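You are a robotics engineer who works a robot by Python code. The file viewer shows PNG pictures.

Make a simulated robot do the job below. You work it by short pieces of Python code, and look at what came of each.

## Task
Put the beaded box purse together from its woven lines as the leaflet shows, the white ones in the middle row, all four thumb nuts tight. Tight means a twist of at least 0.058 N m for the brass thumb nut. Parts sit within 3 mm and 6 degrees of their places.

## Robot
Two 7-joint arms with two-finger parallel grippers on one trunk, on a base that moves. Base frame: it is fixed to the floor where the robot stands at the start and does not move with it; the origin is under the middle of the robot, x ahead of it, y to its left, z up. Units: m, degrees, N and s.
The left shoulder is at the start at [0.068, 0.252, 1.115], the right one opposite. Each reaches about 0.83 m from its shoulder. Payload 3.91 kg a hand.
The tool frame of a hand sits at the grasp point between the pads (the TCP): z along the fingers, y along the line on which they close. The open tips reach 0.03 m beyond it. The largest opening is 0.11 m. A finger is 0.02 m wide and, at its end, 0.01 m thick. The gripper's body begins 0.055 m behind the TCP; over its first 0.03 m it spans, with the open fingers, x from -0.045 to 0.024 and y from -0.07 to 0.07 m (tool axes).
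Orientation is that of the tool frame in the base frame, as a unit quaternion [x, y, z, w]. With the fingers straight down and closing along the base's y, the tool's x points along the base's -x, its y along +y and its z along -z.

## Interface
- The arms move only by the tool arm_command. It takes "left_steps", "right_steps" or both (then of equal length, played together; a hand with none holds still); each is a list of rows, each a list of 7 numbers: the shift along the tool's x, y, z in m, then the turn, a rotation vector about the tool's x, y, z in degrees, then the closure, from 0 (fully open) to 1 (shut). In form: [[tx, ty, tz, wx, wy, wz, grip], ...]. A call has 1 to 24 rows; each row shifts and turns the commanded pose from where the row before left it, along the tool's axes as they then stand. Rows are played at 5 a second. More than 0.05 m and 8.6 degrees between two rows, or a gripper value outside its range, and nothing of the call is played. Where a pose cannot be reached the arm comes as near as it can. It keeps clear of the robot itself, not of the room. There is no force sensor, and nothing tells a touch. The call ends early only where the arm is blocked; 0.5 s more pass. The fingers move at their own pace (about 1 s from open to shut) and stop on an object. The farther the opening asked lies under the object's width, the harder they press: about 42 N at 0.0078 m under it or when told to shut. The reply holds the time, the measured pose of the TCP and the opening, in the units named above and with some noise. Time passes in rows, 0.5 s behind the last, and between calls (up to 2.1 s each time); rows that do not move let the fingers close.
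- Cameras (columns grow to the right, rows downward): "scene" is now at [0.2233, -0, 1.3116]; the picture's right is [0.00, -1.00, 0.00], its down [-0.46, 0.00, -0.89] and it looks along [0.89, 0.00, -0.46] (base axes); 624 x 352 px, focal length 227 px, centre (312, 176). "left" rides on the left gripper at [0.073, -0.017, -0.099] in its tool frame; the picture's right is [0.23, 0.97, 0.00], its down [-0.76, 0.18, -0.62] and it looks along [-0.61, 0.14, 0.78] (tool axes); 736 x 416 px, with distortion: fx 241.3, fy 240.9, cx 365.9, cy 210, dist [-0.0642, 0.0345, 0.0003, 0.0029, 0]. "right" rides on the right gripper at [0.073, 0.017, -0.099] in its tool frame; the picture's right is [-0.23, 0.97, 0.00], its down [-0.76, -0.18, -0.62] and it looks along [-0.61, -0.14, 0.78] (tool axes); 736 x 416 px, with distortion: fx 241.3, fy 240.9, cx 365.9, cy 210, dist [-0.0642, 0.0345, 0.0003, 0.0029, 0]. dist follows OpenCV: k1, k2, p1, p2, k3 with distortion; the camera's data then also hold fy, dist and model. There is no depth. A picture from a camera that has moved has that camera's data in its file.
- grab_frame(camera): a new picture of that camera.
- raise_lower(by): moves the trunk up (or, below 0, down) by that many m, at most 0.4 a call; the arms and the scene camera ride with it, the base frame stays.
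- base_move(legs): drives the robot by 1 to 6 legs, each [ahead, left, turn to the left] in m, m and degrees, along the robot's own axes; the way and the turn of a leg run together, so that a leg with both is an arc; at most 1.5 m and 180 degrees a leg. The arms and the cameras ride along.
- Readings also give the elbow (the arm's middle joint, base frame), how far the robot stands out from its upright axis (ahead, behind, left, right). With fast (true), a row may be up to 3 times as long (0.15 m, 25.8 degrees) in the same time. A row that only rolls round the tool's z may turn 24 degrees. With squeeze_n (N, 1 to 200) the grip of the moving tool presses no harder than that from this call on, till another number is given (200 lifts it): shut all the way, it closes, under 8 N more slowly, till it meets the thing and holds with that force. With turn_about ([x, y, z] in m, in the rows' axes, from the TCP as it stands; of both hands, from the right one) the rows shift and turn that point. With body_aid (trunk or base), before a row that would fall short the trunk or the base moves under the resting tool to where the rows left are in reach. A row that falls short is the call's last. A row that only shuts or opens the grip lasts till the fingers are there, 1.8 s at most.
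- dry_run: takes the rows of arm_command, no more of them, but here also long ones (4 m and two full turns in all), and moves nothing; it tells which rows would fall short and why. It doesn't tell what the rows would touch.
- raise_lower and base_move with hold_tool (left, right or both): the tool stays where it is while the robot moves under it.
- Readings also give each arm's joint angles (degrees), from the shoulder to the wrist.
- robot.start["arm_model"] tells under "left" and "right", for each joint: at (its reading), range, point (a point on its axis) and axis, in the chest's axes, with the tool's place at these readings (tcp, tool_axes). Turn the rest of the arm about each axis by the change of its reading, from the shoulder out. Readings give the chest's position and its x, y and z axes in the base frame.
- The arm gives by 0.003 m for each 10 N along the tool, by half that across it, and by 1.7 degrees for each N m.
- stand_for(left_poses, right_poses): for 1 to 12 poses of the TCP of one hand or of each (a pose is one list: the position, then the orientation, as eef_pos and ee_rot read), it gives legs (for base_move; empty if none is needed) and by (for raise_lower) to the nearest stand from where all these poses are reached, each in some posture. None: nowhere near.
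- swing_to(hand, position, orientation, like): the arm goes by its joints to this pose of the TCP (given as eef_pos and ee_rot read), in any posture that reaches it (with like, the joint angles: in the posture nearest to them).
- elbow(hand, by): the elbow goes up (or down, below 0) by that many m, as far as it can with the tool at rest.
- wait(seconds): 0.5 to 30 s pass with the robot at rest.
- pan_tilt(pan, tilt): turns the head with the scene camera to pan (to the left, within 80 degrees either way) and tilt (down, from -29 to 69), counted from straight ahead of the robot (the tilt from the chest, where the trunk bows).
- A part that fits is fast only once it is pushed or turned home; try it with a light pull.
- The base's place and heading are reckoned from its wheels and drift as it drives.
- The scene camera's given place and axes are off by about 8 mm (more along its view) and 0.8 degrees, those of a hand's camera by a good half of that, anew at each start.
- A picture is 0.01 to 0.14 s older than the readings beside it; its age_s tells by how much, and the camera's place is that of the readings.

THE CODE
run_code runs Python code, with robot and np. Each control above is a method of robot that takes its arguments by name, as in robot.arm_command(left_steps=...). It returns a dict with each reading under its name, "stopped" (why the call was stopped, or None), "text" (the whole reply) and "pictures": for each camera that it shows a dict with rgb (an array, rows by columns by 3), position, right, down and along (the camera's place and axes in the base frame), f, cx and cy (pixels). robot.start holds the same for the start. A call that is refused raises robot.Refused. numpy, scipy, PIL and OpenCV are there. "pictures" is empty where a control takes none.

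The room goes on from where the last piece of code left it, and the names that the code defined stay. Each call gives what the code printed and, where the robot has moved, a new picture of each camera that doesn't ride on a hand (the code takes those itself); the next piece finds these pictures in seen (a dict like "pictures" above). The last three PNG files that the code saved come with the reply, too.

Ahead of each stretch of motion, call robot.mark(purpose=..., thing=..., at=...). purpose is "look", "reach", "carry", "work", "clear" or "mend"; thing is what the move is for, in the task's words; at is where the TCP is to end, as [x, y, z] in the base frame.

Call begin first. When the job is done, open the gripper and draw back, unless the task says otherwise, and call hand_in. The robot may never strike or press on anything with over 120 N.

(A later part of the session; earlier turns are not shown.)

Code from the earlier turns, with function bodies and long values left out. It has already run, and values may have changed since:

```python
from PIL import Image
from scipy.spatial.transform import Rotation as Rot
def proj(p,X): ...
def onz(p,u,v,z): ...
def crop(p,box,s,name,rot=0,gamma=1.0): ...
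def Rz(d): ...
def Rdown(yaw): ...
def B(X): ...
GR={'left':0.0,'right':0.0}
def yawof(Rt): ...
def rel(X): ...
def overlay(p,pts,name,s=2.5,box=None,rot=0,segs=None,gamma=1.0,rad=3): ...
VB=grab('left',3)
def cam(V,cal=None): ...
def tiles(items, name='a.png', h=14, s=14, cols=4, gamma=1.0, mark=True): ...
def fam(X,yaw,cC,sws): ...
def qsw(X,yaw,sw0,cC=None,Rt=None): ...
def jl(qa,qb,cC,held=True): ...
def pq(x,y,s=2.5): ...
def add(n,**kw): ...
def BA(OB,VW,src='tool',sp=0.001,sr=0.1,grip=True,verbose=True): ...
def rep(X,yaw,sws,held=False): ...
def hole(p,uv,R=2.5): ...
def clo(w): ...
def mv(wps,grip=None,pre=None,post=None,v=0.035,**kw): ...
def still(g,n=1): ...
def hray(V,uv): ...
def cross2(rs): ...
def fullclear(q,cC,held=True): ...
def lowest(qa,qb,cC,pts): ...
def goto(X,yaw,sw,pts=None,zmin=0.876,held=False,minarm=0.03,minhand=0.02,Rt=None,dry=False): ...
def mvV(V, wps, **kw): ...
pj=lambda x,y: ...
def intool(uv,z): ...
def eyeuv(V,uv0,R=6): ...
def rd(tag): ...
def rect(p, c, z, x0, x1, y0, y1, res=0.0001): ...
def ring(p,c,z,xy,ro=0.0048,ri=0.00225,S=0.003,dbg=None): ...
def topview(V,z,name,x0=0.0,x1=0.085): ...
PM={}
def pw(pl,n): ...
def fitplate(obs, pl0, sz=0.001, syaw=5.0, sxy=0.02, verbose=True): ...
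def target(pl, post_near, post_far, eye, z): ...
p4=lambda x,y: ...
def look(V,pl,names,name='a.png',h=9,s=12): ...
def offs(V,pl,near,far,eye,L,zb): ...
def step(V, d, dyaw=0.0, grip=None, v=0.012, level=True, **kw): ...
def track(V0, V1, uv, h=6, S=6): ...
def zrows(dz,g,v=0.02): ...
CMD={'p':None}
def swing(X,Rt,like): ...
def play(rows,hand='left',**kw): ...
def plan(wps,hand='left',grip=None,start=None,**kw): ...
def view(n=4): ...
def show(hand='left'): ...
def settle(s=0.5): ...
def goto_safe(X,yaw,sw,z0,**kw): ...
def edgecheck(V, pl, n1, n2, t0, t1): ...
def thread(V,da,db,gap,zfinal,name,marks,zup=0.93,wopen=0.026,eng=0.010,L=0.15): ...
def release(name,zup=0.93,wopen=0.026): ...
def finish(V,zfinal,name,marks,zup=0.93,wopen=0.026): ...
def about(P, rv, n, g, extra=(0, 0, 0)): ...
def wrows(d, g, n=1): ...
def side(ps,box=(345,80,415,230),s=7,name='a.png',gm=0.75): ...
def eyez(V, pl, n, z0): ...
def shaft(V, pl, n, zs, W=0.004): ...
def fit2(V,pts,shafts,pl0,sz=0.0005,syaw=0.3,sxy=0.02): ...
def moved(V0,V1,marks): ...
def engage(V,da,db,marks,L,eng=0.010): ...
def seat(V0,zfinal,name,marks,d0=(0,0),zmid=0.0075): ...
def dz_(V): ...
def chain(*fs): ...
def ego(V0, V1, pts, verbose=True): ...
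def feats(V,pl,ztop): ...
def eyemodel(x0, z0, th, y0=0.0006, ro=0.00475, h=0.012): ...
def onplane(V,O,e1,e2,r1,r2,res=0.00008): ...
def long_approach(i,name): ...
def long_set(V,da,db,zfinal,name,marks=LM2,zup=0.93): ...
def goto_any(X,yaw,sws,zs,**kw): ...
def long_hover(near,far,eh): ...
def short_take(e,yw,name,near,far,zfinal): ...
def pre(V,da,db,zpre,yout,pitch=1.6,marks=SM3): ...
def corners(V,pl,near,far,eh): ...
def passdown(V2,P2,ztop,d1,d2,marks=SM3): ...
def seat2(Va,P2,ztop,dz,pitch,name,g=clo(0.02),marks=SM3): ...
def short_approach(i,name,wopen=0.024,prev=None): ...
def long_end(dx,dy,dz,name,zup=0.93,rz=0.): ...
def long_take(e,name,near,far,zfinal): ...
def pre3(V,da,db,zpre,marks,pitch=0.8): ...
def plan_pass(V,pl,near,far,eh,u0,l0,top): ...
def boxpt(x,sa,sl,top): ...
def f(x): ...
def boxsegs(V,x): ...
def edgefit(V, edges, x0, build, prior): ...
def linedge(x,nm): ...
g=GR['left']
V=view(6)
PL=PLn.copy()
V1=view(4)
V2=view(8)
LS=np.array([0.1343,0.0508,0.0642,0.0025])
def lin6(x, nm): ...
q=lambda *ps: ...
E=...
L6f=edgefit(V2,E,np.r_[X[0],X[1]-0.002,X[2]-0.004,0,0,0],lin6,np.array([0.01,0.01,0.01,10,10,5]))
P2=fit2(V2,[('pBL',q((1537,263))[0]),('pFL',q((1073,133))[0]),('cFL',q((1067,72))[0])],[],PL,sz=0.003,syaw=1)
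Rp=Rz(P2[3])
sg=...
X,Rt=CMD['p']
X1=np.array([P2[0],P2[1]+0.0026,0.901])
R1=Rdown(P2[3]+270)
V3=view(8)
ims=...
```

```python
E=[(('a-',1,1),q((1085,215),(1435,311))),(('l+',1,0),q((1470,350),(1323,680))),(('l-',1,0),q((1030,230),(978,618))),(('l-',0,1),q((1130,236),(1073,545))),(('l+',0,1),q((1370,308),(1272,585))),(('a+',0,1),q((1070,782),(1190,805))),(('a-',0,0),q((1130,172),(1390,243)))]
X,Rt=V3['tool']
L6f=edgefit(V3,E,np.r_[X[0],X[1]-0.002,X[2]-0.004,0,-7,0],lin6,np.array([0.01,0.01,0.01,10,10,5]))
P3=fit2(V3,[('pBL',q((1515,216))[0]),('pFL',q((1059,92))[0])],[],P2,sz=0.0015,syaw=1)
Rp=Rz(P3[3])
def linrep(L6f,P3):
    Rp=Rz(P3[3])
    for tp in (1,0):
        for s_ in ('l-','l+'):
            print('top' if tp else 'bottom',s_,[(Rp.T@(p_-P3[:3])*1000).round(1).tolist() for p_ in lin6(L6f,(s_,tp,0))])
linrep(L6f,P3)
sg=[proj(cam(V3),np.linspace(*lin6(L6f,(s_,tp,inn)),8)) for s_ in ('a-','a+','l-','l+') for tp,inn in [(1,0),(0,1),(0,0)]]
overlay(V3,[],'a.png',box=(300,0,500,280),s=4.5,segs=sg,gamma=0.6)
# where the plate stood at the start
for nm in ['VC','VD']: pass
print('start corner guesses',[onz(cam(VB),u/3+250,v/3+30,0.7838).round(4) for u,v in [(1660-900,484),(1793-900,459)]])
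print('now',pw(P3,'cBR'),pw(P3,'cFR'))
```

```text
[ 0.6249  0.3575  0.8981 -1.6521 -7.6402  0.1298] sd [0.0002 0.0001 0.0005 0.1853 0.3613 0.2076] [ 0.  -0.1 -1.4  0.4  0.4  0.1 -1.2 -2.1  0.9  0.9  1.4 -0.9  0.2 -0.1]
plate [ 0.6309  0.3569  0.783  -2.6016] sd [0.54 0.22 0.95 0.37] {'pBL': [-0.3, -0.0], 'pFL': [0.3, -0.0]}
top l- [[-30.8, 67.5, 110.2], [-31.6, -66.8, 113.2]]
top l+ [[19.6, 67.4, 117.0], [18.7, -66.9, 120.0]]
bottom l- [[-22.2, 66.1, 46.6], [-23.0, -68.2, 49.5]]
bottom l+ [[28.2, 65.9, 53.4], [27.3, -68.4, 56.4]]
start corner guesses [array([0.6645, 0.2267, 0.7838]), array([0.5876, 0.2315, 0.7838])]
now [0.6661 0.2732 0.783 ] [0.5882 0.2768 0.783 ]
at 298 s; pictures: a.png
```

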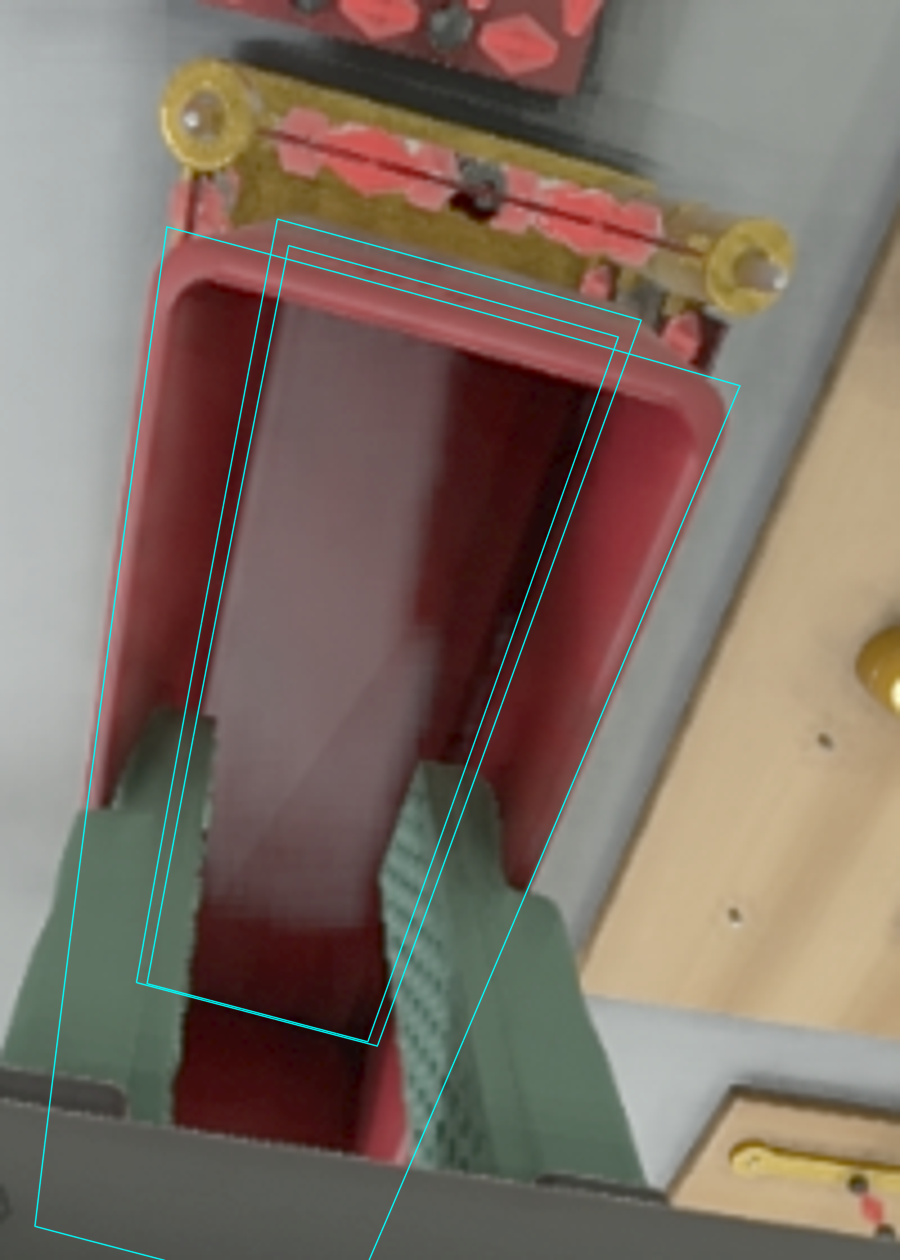

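```python
X,Rt=CMD['p'];RL=Rot.from_rotvec(L6f[3:6],degrees=True).as_matrix()@Rz(-93)
bot=L6f[:3]+RL@[0,0,-LS[2]];bot_t=Rt.T@(bot-X);RL_t=Rt.T@RL   # the lining in the tool frame
def lin_to(botw,yaw):
    R1=Rz(yaw)@RL_t.T;return np.array(botw)-R1@bot_t,R1
X1,R1=lin_to([P3[0]-0.0015,P3[1],bot[2]+0.001],P3[3]-90-0.2)
rows=about(bot_t,Rot.from_matrix(Rt.T@R1).as_rotvec(degrees=True),4,g,extra=(X1+R1@bot_t)-bot)
d=robot.dry_run(left_steps=rows);assert 'every row is in reach' in d['text'],d['text']
play(rows);show();V4=view(8);moved(V3,V4,[(345,60),(455,95),(340,120)])
ims=[np.array(overlay(v_,[proj(cam(v_),pw(P3,n))[0] for n in PM if n[0] in 'p'],'b.png',box=(280,0,520,280),s=3.5,gamma=0.7)) for v_ in (V3,V4)]
Image.fromarray(np.hstack(ims)).save('b.png')
look(V4,P3,['pBL','pFL','cFL','cBL'],'a.png',h=12)
```

```text
t 299.1 cmd [0.6315 0.3589 0.9024] -92.92 | read-cmd mm [-1.1 -1.5 -0.2] deg [-0.02  0.75  0.  ] w 0.0268 q [8, 136, -105, 116, 41, 36, -1] clear 0.099 0.112
marks moved [[0.12, 0.0], [-0.12, -0.38], [-0.25, 0.38]]
at 299 s; pictures: scene, b.png, a.png
```

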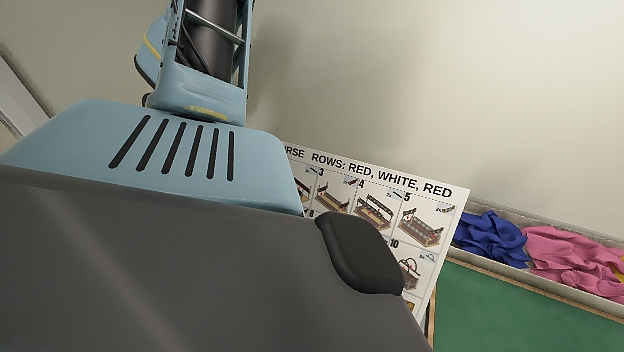

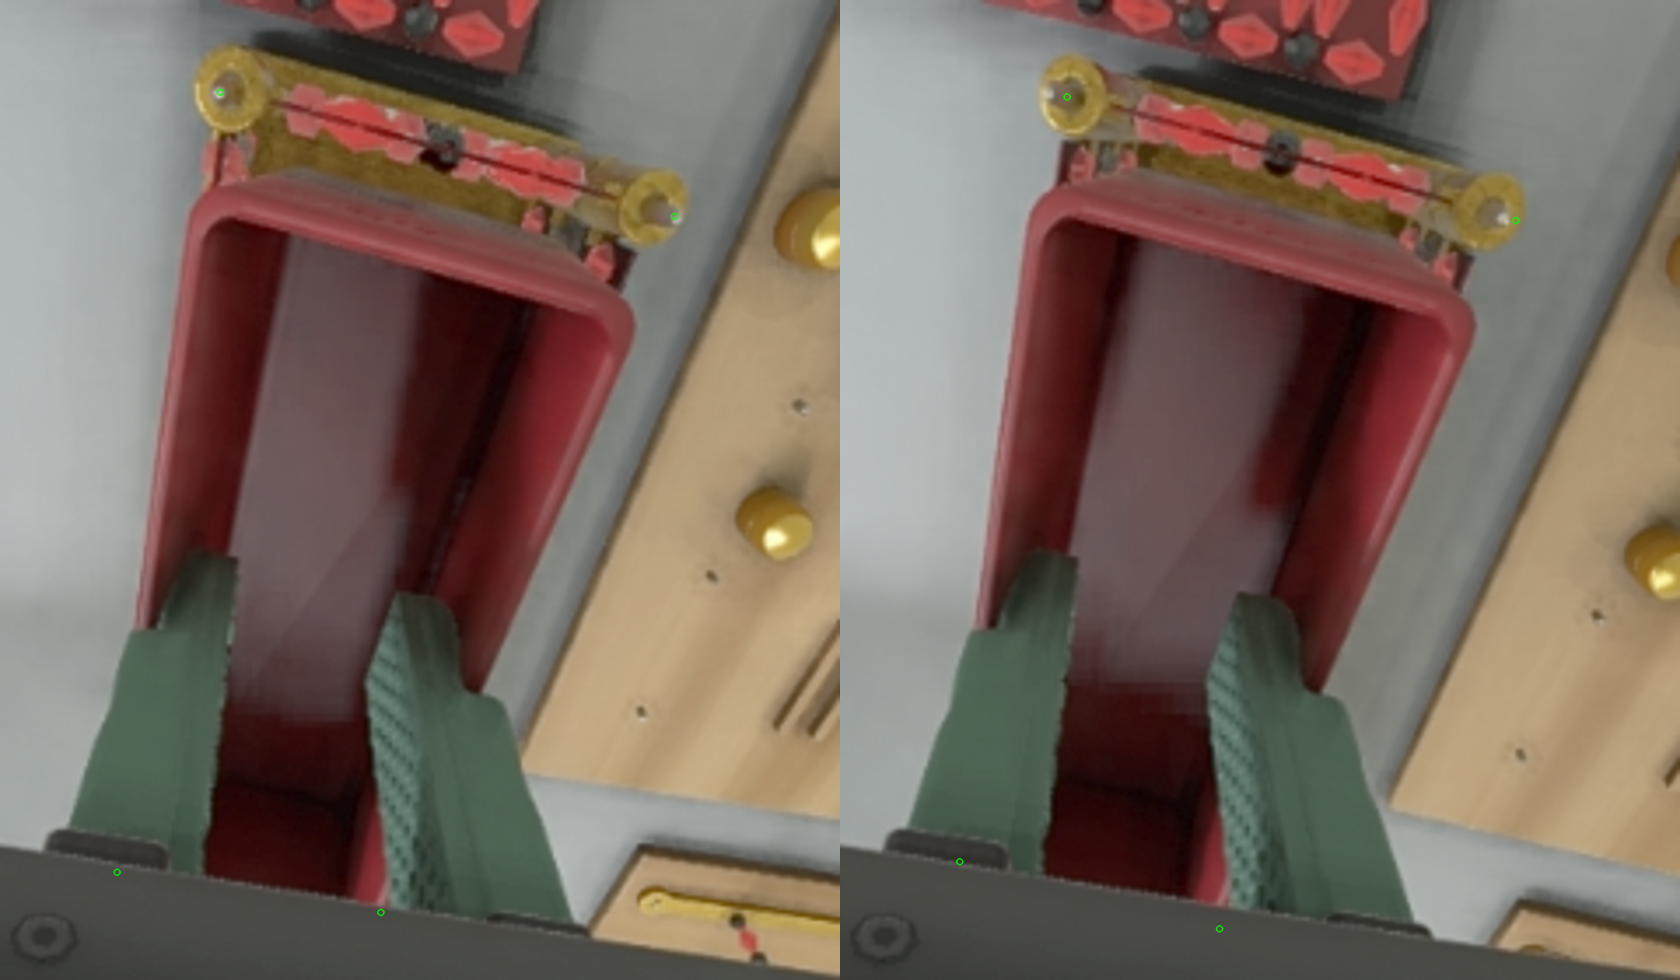

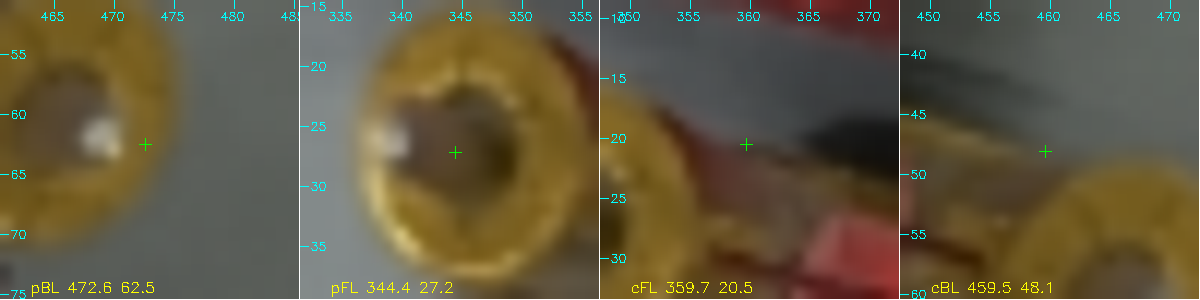

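```python
V4=view(12)
P4=fit2(V4,[('pBL',(469.0,61.7)),('pFL',(339.0,26.2))],[],P3,sz=0.0015,syaw=1)
X,Rt=V4['tool'];RL=Rt@RL_t;bot=X+Rt@bot_t
L6n=np.r_[bot+RL@[0,0,LS[2]],Rot.from_matrix(RL@Rz(-93).T).as_rotvec(degrees=True)];linrep(L6n,P4)
print(Rot.from_matrix(V4['rd'][1]@V4['tool'][1].T).as_rotvec(degrees=True),(V4['rd'][0]-X)*1000)
sg=[proj(cam(V4),np.linspace(*lin6(L6n,(s_,0,0)),8)) for s_ in ('a-','l-','l+')]
for sx in (-1,1):
    for h in (0.0474,0.071): sg.append(proj(cam(V4),np.array([pw(P4,[sx*0.028,0.069,h]),pw(P4,[sx*0.028,0.060,h])])))
overlay(V4,[],'a.png',box=(325,5,490,125),s=10,segs=sg,gamma=0.6)
```

```text
plate [ 0.6288  0.3569  0.7842 -2.5428] sd [0.53 0.22 0.97 0.37] {'pBL': [-0.3, -0.1], 'pFL': [0.3, 0.0]}
top l- [[-24.5, 67.3, 115.5], [-25.1, -67.0, 115.5]]
top l+ [[26.3, 67.1, 115.5], [25.7, -67.2, 115.5]]
bottom l- [[-24.5, 67.3, 51.3], [-25.1, -67.0, 51.3]]
bottom l+ [[26.3, 67.1, 51.3], [25.7, -67.2, 51.3]]
[0.0023 0.6792 0.0249] [-2.286  -0.8319  0.4713]
at 299 s; pictures: a.png
```

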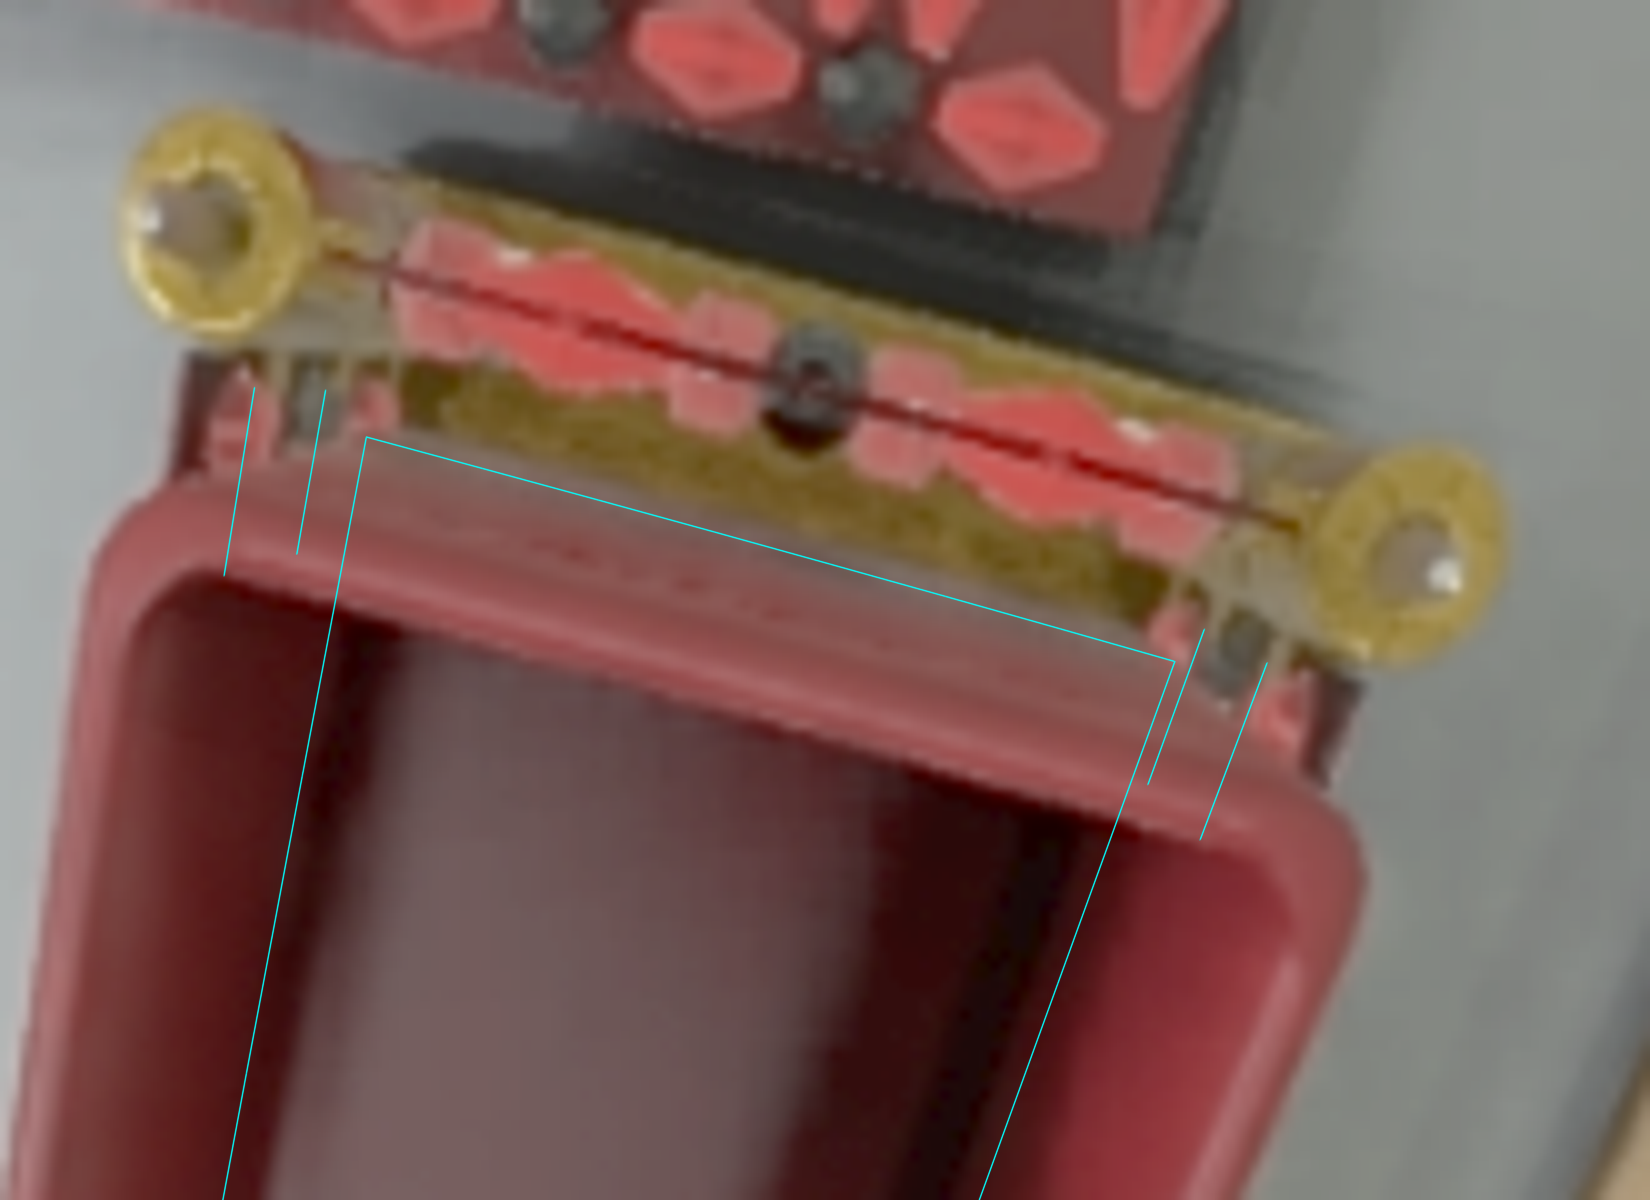

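```python
def statics(V_,guess):
    out=[]
    for P_ in guess:
        uv=proj(cam(V_),P_)[0];out.append(uv)
    return out
SP=[onz(cam(V),1018/4+240,420/4,0.787),onz(cam(V),932/4+240,595/4,0.787),onz(cam(V),863/4+240,740/4,0.787),onz(cam(V),424.1,20.8,0.786),onz(cam(V),877/4+240,947/4,0.789),onz(cam(V),645/4+240,33/4,0.79)]
items=[]
for V_ in (V,V1,V3,V4):
    for P_ in SP: items.append((V_,proj(cam(V_),P_)[0],''))
tiles(items,'a.png',h=12,s=9,cols=6)
```

```text
at 299 s; pictures: a.png
```

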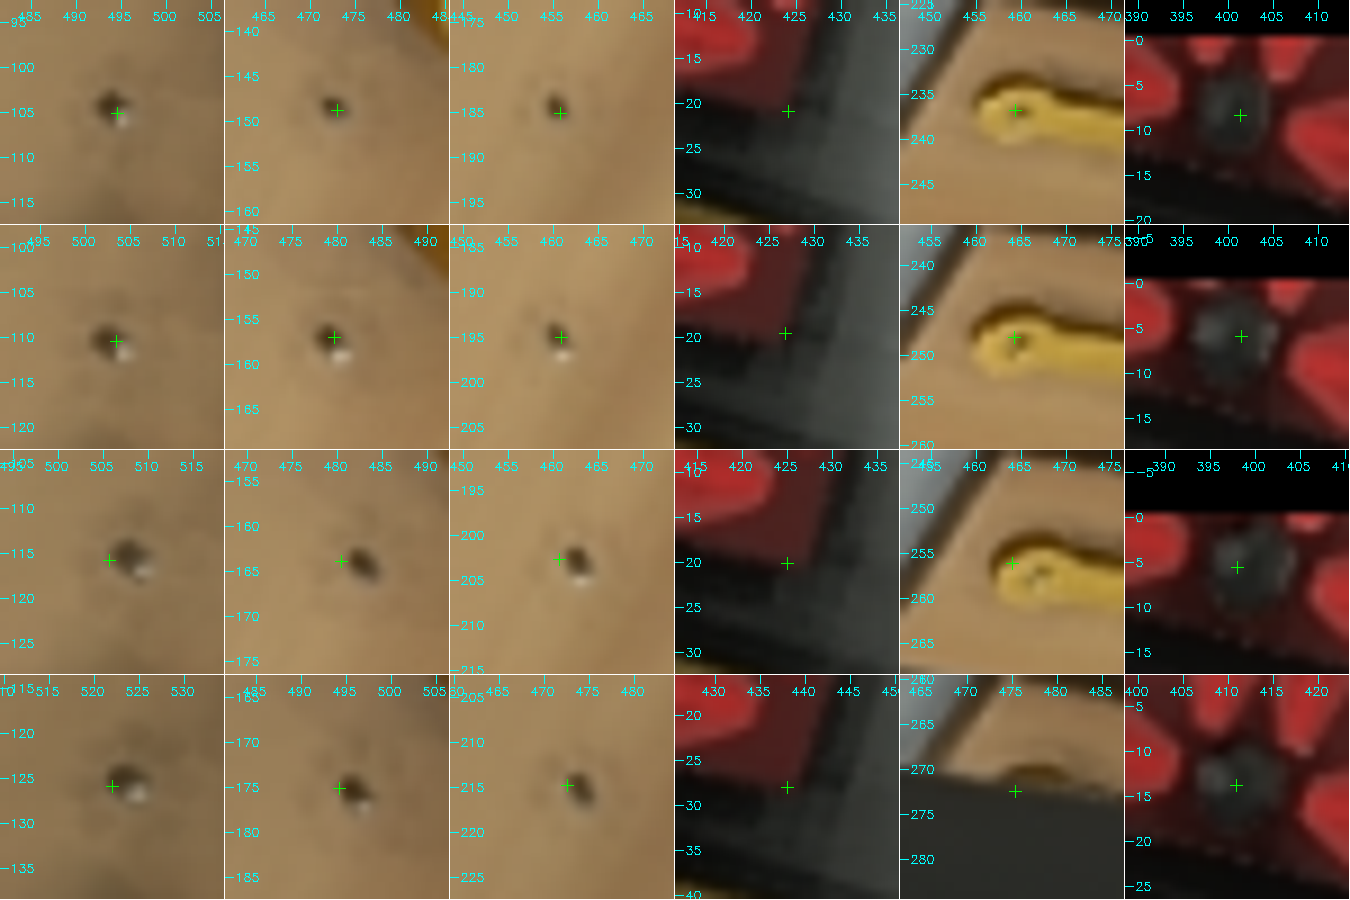

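```python
X,Rt=CMD['p'];CMD['p']=(X,Rot.from_rotvec([0,0.65,0],degrees=True).as_matrix()@Rt)
V4['tool']=CMD['p']
P4=fit2(V4,[('pBL',(469.0,61.7)),('pFL',(339.0,26.2))],[],P3,sz=0.0015,syaw=1)
def linnow(pl):
    X,Rt=CMD['p'];RL=Rt@RL_t;bot=X+Rt@bot_t
    L=np.r_[bot+RL@[0,0,LS[2]],Rot.from_matrix(RL@Rz(-93).T).as_rotvec(degrees=True)];linrep(L,pl);return L
linnow(P4)
def statf(V_): return [(*proj(cam(V_),P_)[0],P_[2]) for P_ in SP[:4]+SP[5:]+[np.array([0.7479,0.3669,0.80]),np.array([0.7262,0.4327,0.799]),pw(P4,'pBL'),pw(P4,'pFL'),pw(P4,[0,0.075,0.071])] if 7<proj(cam(V_),P_)[0][1]<400]
# the yaw of the front wall against the lining, before the catch
c=cam(V1);a_,b_=[onz(c,u/3.5+280-0.357,v/3.5-0.357,0.854) for u,v in [(208,135),(152,505)]];print('front wall yaw',np.degrees(np.arctan2(*(a_-b_)[[1,0]]))-90,a_,b_)
F=statf(V4)
play(wrows([-0.0003,0,-0.007],g,3));show();V5=view(8);x=ego(V4,V5,F);moved(V4,V5,[(345,60),(455,95),(340,120)])
side([V4,V5],box=(310,0,500,200),s=4.2)
```

```text
plate [ 0.6283  0.3569  0.7842 -2.5458] sd [0.53 0.22 0.97 0.37] {'pBL': [-0.3, -0.1], 'pFL': [0.3, 0.0]}
top l- [[-24.0, 67.3, 115.8], [-24.6, -67.0, 115.9]]
top l+ [[26.8, 67.1, 115.2], [26.2, -67.2, 115.3]]
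bottom l- [[-24.7, 67.3, 51.6], [-25.3, -67.0, 51.7]]
bottom l+ [[26.1, 67.1, 51.0], [25.5, -67.2, 51.1]]
front wall yaw -3.8888196440947667 [0.5951 0.426  0.854 ] [0.5908 0.3622 0.854 ]
t 300.0 cmd [0.6312 0.3589 0.8954] -92.93 | read-cmd mm [-0.6 -2.  -0.1] deg [-0.1  -0.   -0.15] w 0.0268 q [9, 135, -105, 116, 41, 35, -1] clear 0.096 0.112
hand - cmd change: mm [ 0.42 -0.79  0.34] deg [-0.07 -0.01 -0.01] n 10 rms px 0.14
marks moved [[0.12, 0.0], [0.0, 0.0], [-0.5, 0.5]]
at 300 s; pictures: scene, a.png
```

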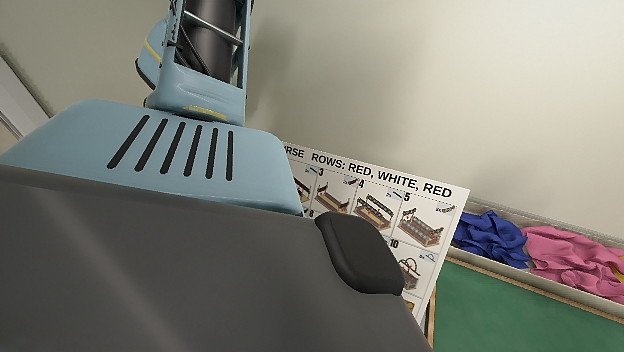

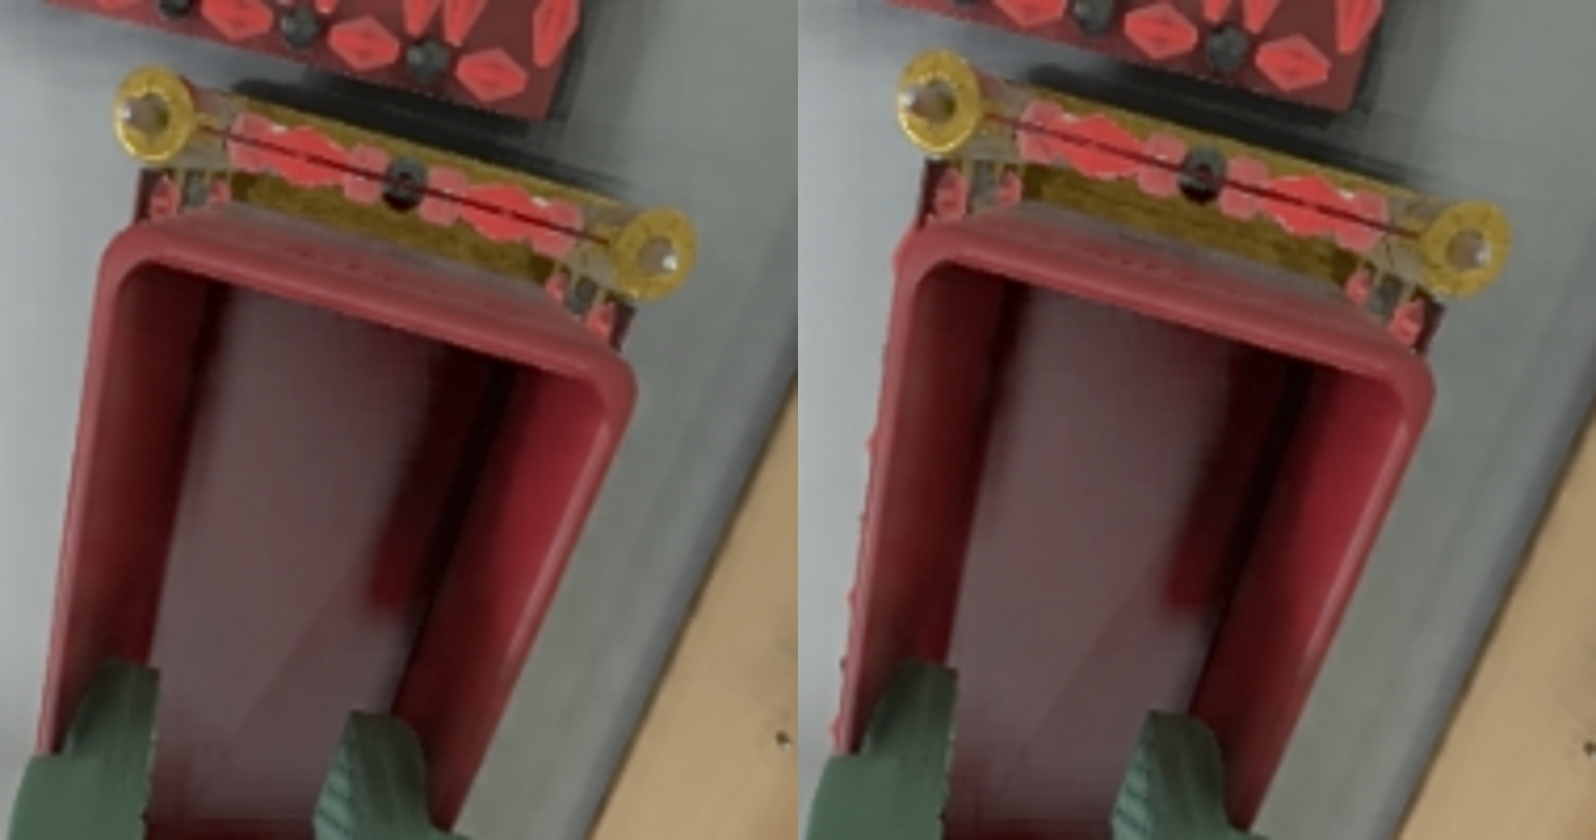

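```python
F=statf(V5)
play(wrows([0,0.0005,-0.0175],g,4));show();V6=view(8);print(dz_(V6));moved(V5,V6,[(345,60),(455,95),(340,120)])
side([V5,V6],box=(300,0,510,200),s=4.0)
look(V6,P4,['pBL','pFL'],'b.png',h=12)
```

```text
t 301.1 cmd [0.6312 0.3594 0.8779] -92.93 | read-cmd mm [ 0.4 -2.3 -1.3] deg [-0.08  0.    0.01] w 0.0268 q [10, 132, -104, 116, 42, 33, -2] clear 0.088 0.112
-0.4
marks moved [[0.12, 0.0], [-0.12, 0.25], [-0.5, -0.38]]
at 301 s; pictures: scene, a.png, b.png
```

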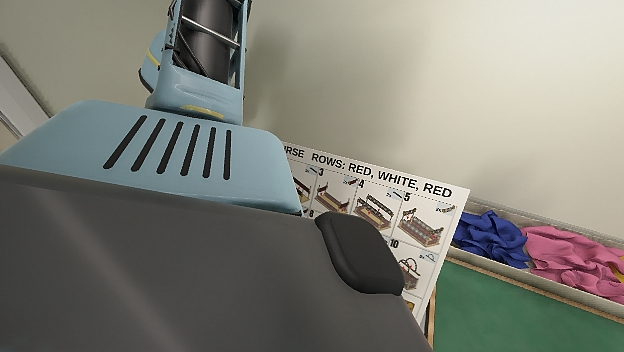

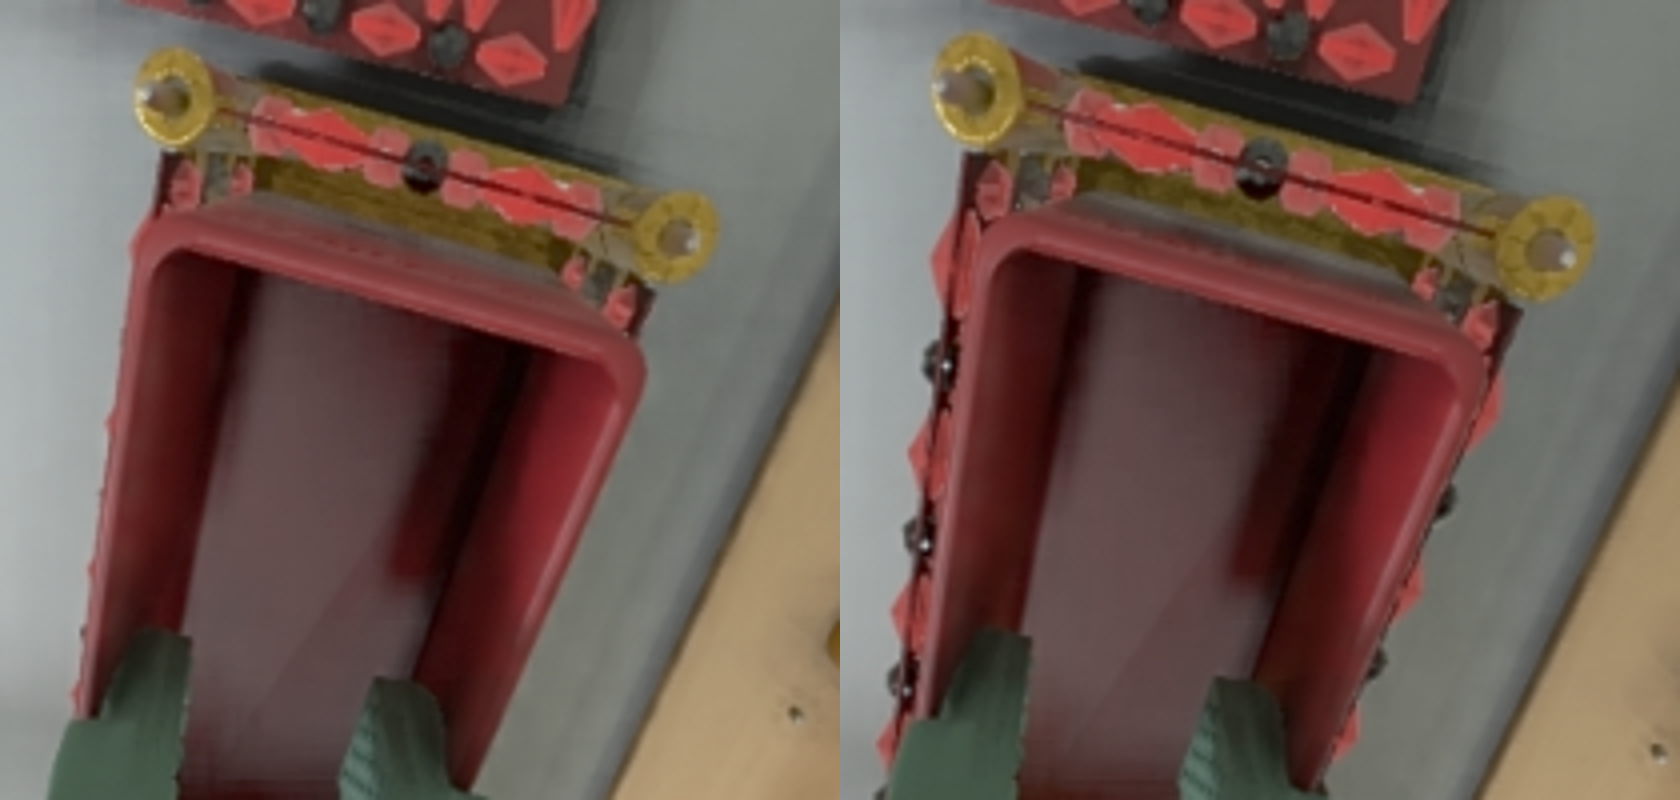

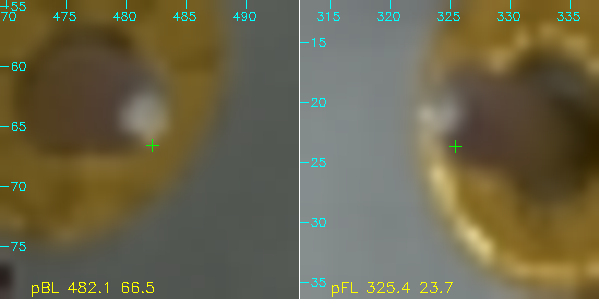

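```python
P6=fit2(V6,[('pBL',(481.5,64.1)),('pFL',(324.2,21.0))],[],P4,sz=0.0015,syaw=1)
c=cam(V6);pp=[onz(c,(u-840)/4+300-0.375,v/4-0.375,P6[2]+0.069) for u,v in [(938,364),(918,540),(901,682)]]
print([(Rz(P6[3]).T@(p_-P6[:3])*1000).round(1) for p_ in pp])
L=linnow(P6)
```

```text
plate [ 0.6277  0.3577  0.7842 -2.5725] sd [0.44 0.19 0.72 0.32] {'pBL': [0.0, -0.0], 'pFL': [-0.0, 0.0]}
[array([-32.6,  46.8,  69. ]), array([-32.4,  23.6,  69. ]), array([-32.5,   0.9,  69. ])]
top l- [[-23.7, 67.1, 91.3], [-24.2, -67.2, 91.4]]
top l+ [[27.1, 66.9, 90.8], [26.6, -67.4, 90.8]]
bottom l- [[-24.4, 67.0, 27.1], [-25.0, -67.3, 27.2]]
bottom l+ [[26.4, 66.8, 26.6], [25.8, -67.5, 26.6]]
at 301 s; pictures: none, as the robot has not moved
```

```python
F=statf(V6)
play(wrows([-0.0006,0,-0.007],g,3));show();V7=view(8);x=ego(V6,V7,F)
assert x[2]<1.5
F=statf(V7)
play(wrows([0,0,-0.0125],g,3));show();V8=view(8);x=ego(V7,V8,F);print(dz_(V8));moved(V7,V8,[(345,60),(455,95),(340,120)])
side([V7,V8],box=(290,0,520,260),s=3.6)
```

```text
t 302.0 cmd [0.6306 0.3594 0.8709] -92.93 | read-cmd mm [-0.8 -2.5 -0.6] deg [-0.   -0.06 -0.16] w 0.0268 q [11, 132, -104, 116, 43, 32, -2] clear 0.086 0.112
hand - cmd change: mm [-0.43 -0.37  0.89] deg [ 0.05  0.06 -0.02] n 9 rms px 0.13
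t 302.9 cmd [0.6306 0.3594 0.8584] -92.93 | read-cmd mm [-0.3 -1.9  3.8] deg [-0.02 -0.32 -0.06] w 0.0268 q [12, 130, -104, 116, 43, 30, -3] clear 0.082 0.113
hand - cmd change: mm [-0.78  0.16  4.05] deg [ 0.14 -0.33 -0.06] n 9 rms px 0.15
4.6
marks moved [[0.0, 0.0], [-0.12, 0.0], [0.25, -0.5]]
at 303 s; pictures: scene, a.png
```

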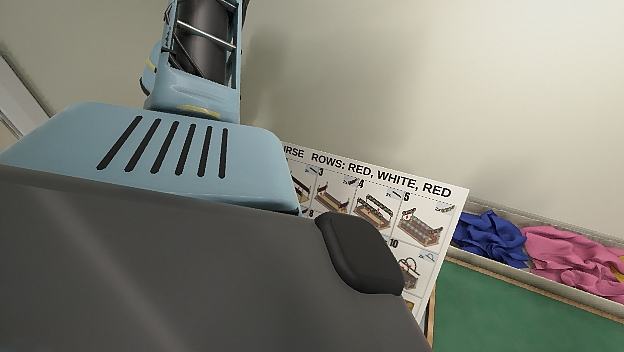

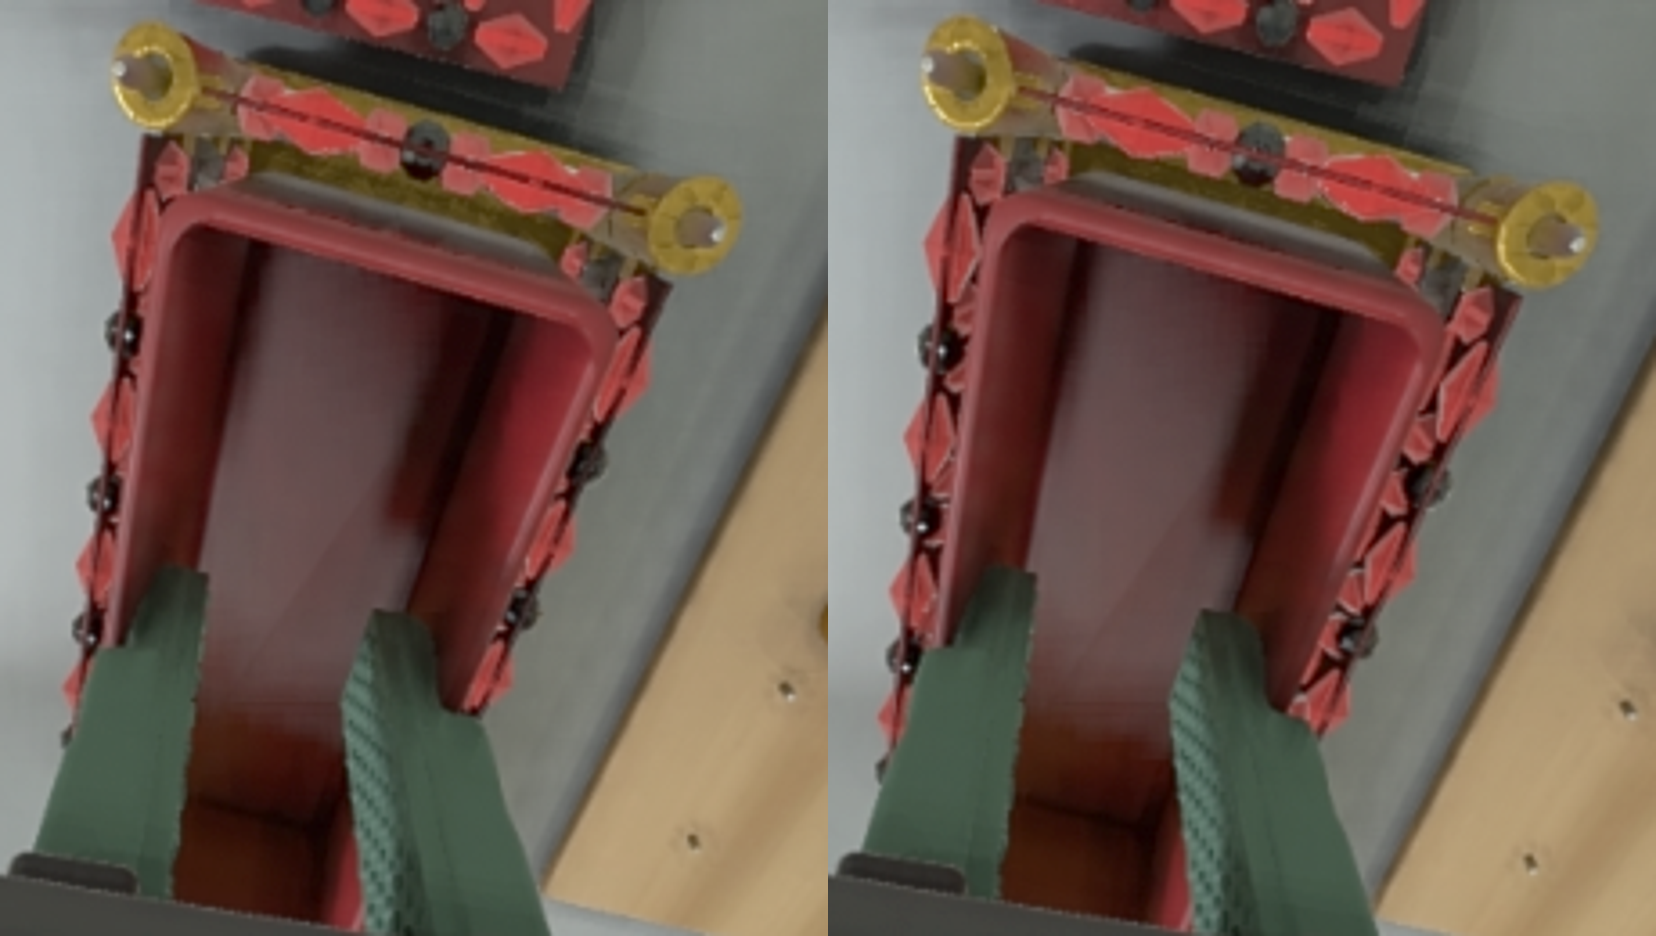

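```python
g=clo(0.012)
play(wrows([0,0,0.0042],GR['left'],1)+still(g),squeeze_n=200);show();V9=view(8)
side([V8,V9],box=(290,0,520,260),s=3.6)
```

```text
t 303.8 cmd [0.6306 0.3594 0.8626] -92.93 | read-cmd mm [-2.3 -1.7  0.3] deg [-0.   -0.06 -0.16] w 0.0121 q [12, 130, -104, 116, 43, 30, -3] clear 0.083 0.112
at 304 s; pictures: scene, a.png
```

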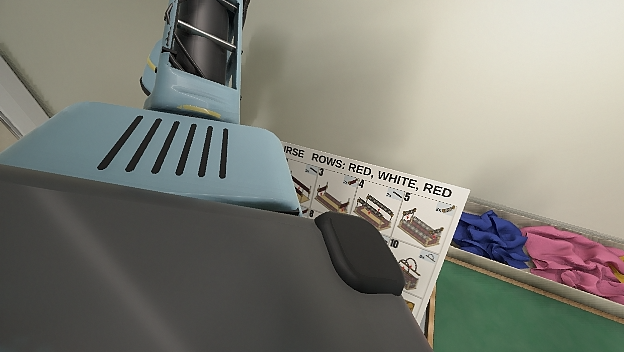

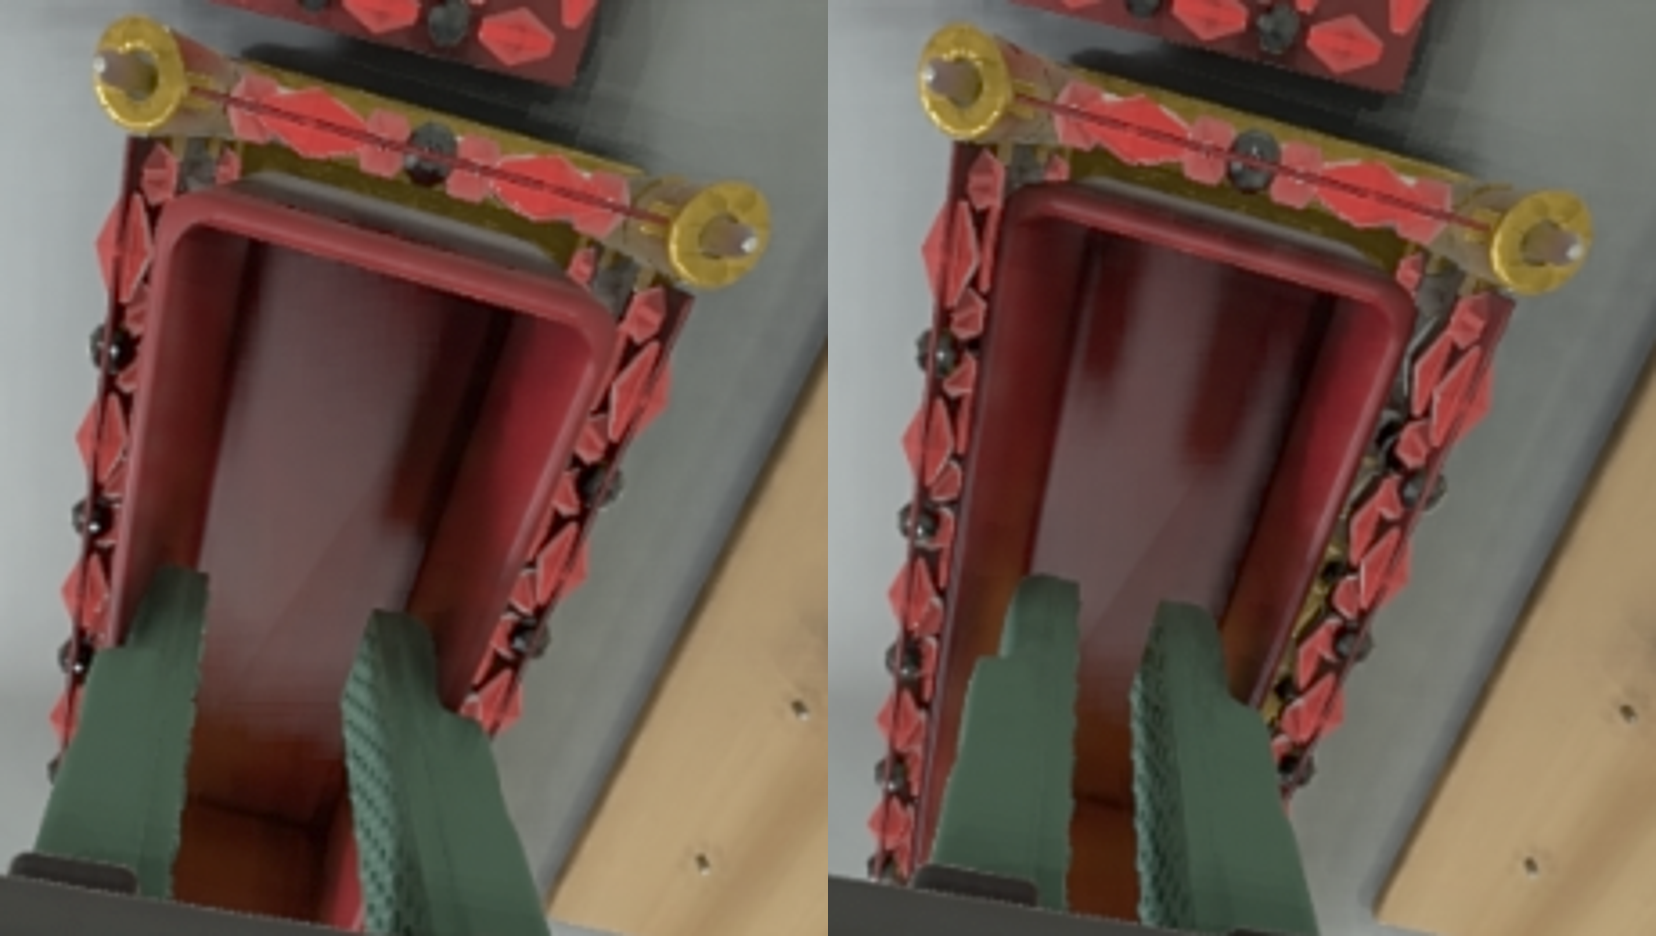

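```python
q9=lambda *ps:[((u-828)/3.6+290-0.361,v/3.6-0.361) for u,v in ps]
P9=fit2(V9,[('pBL',q9((1575,247))[0]),('pFL',q9((930,76))[0])],[],P6,sz=0.001,syaw=1)
crop(V9,(310,30,480,250),6,'a.png',gamma=0.6)
```

```text
plate [ 0.6295  0.3573  0.7831 -2.1897] sd [0.4  0.17 0.58 0.29] {'pBL': [0.3, 0.2], 'pFL': [-0.3, -0.1]}
at 304 s; pictures: a.png
```

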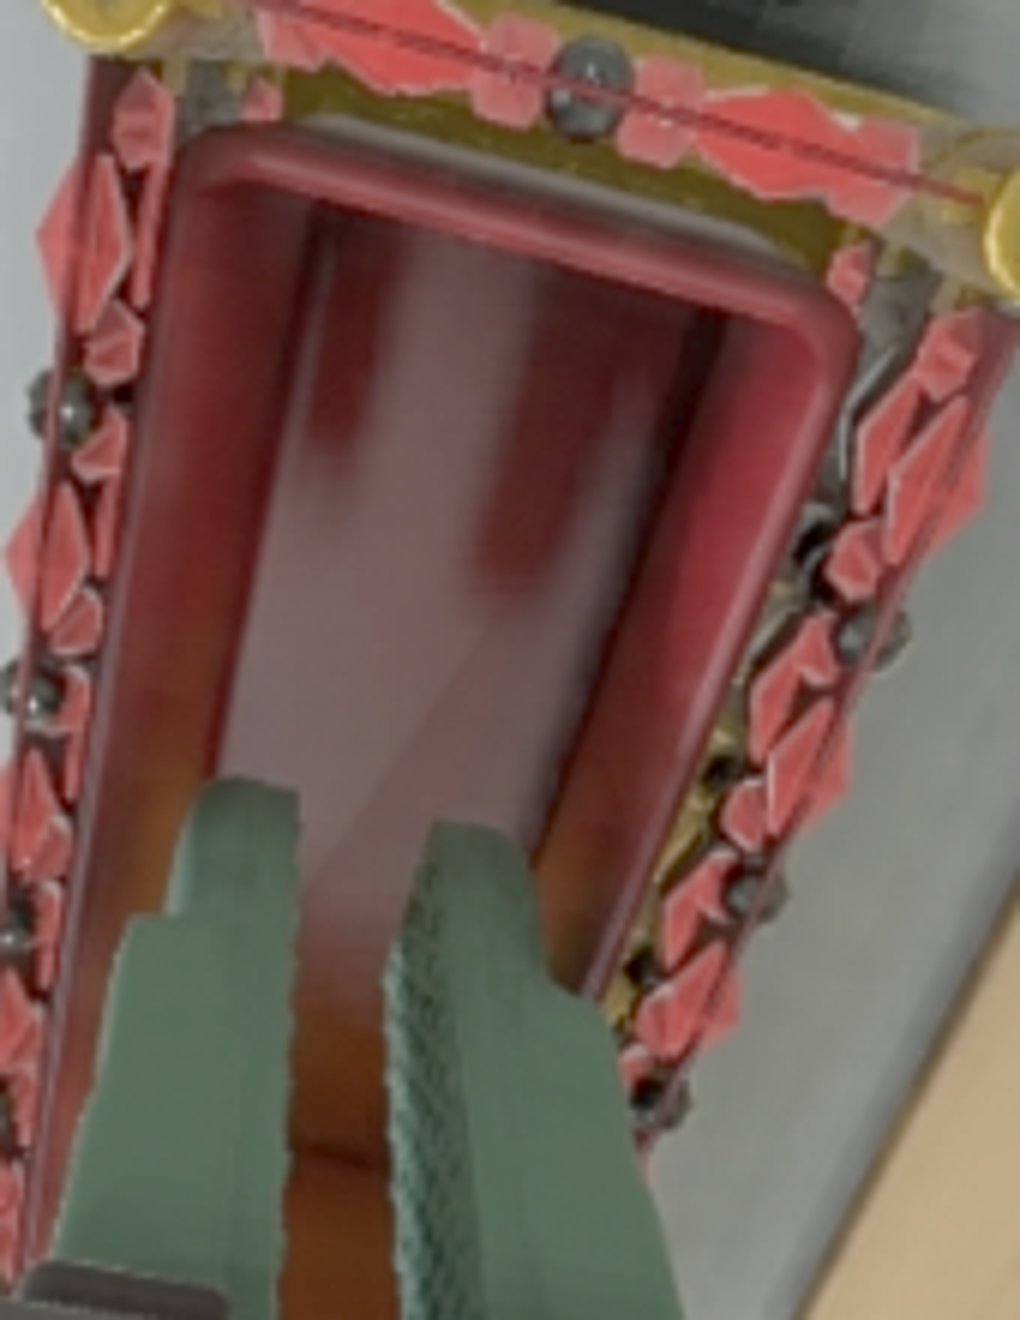

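```python
q=lambda *ps:[(u/6+310-0.417,v/6+30-0.417) for u,v in ps]
E=[(('a-',1,1),q((255,180),(770,318))),(('l+',1,0),q((857,345),(603,1000))),(('l-',1,0),q((170,185),(20,1255))),(('l-',0,1),q((318,215),(213,770))),(('l+',0,1),q((715,320),(535,860))),(('a+',0,1),q((292,1146),(385,1166))),(('a-',0,0),q((345,116),(750,226)))]
L9=edgefit(V9,E,np.r_[P9[0],P9[1],P9[2]+0.064,0,0,0],lin6,np.array([0.01,0.01,0.01,10,10,5]))
linrep(L9,P9)
c=cam(V9);print([(Rz(P9[3]).T@(onz(c,*uv,P9[2]+0.069)-P9[:3])*1000).round(1) for uv in q((60,408),(27,692),(8,930),(872,638),(755,895),(660,1103))])
```

```text
[ 0.6272  0.3575  0.8502 -0.8594  0.2468  0.5018] sd [0.0002 0.0002 0.0005 0.2325 0.2569 0.1492] [ 0.3  0.2  0.3  0.  -0.5  0.1 -0.5 -0.8  0.9  0.5  1.1  0.3 -1.3 -1.3]
top l- [[-27.4, 67.5, 66.1], [-28.1, -66.8, 68.2]]
top l+ [[23.4, 67.2, 66.0], [22.7, -67.1, 68.0]]
bottom l- [[-27.6, 66.5, 2.0], [-28.3, -67.8, 4.0]]
bottom l+ [[23.2, 66.2, 1.8], [22.5, -68.1, 3.8]]
[array([-32.6,  46.9,  69. ]), array([-32.9,  23.6,  69. ]), array([-32.5,  -0.3,  69. ]), array([31.9, 45.8, 69. ]), array([31.6, 22.6, 69. ]), array([31.3, -0.4, 69. ])]
at 304 s; pictures: none, as the robot has not moved
```

```python
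Rp=Rz(P9[3]);yw=P9[3]+270-0.2
X1=np.r_[(P9[:3]+Rp@[-0.0023,0.002,0])[:2],0.8625]-Rdown(yw)@[0,-0.0004,0]
robot.mark(purpose="work",thing="red lining box, to the middle of the purse",at=list(B(X1+Rp@[0.0023,0,0])))
play(plan([(X1,Rdown(yw))],v=0.003,w=3.5));show();Va=view(8)
side([V9,Va],box=(290,0,520,260),s=3.6);look(Va,P9,['pBL','pFL'],'b.png',h=12)
```

```text
t 304.9 cmd [0.6277 0.3593 0.8625] -92.39 | read-cmd mm [-1.  -2.3 -0.3] deg [-0.32 -0.07 -0.35] w 0.0121 q [25, 133, -112, 118, 49, 26, -13] clear 0.111 0.109
at 305 s; pictures: scene, a.png, b.png
```

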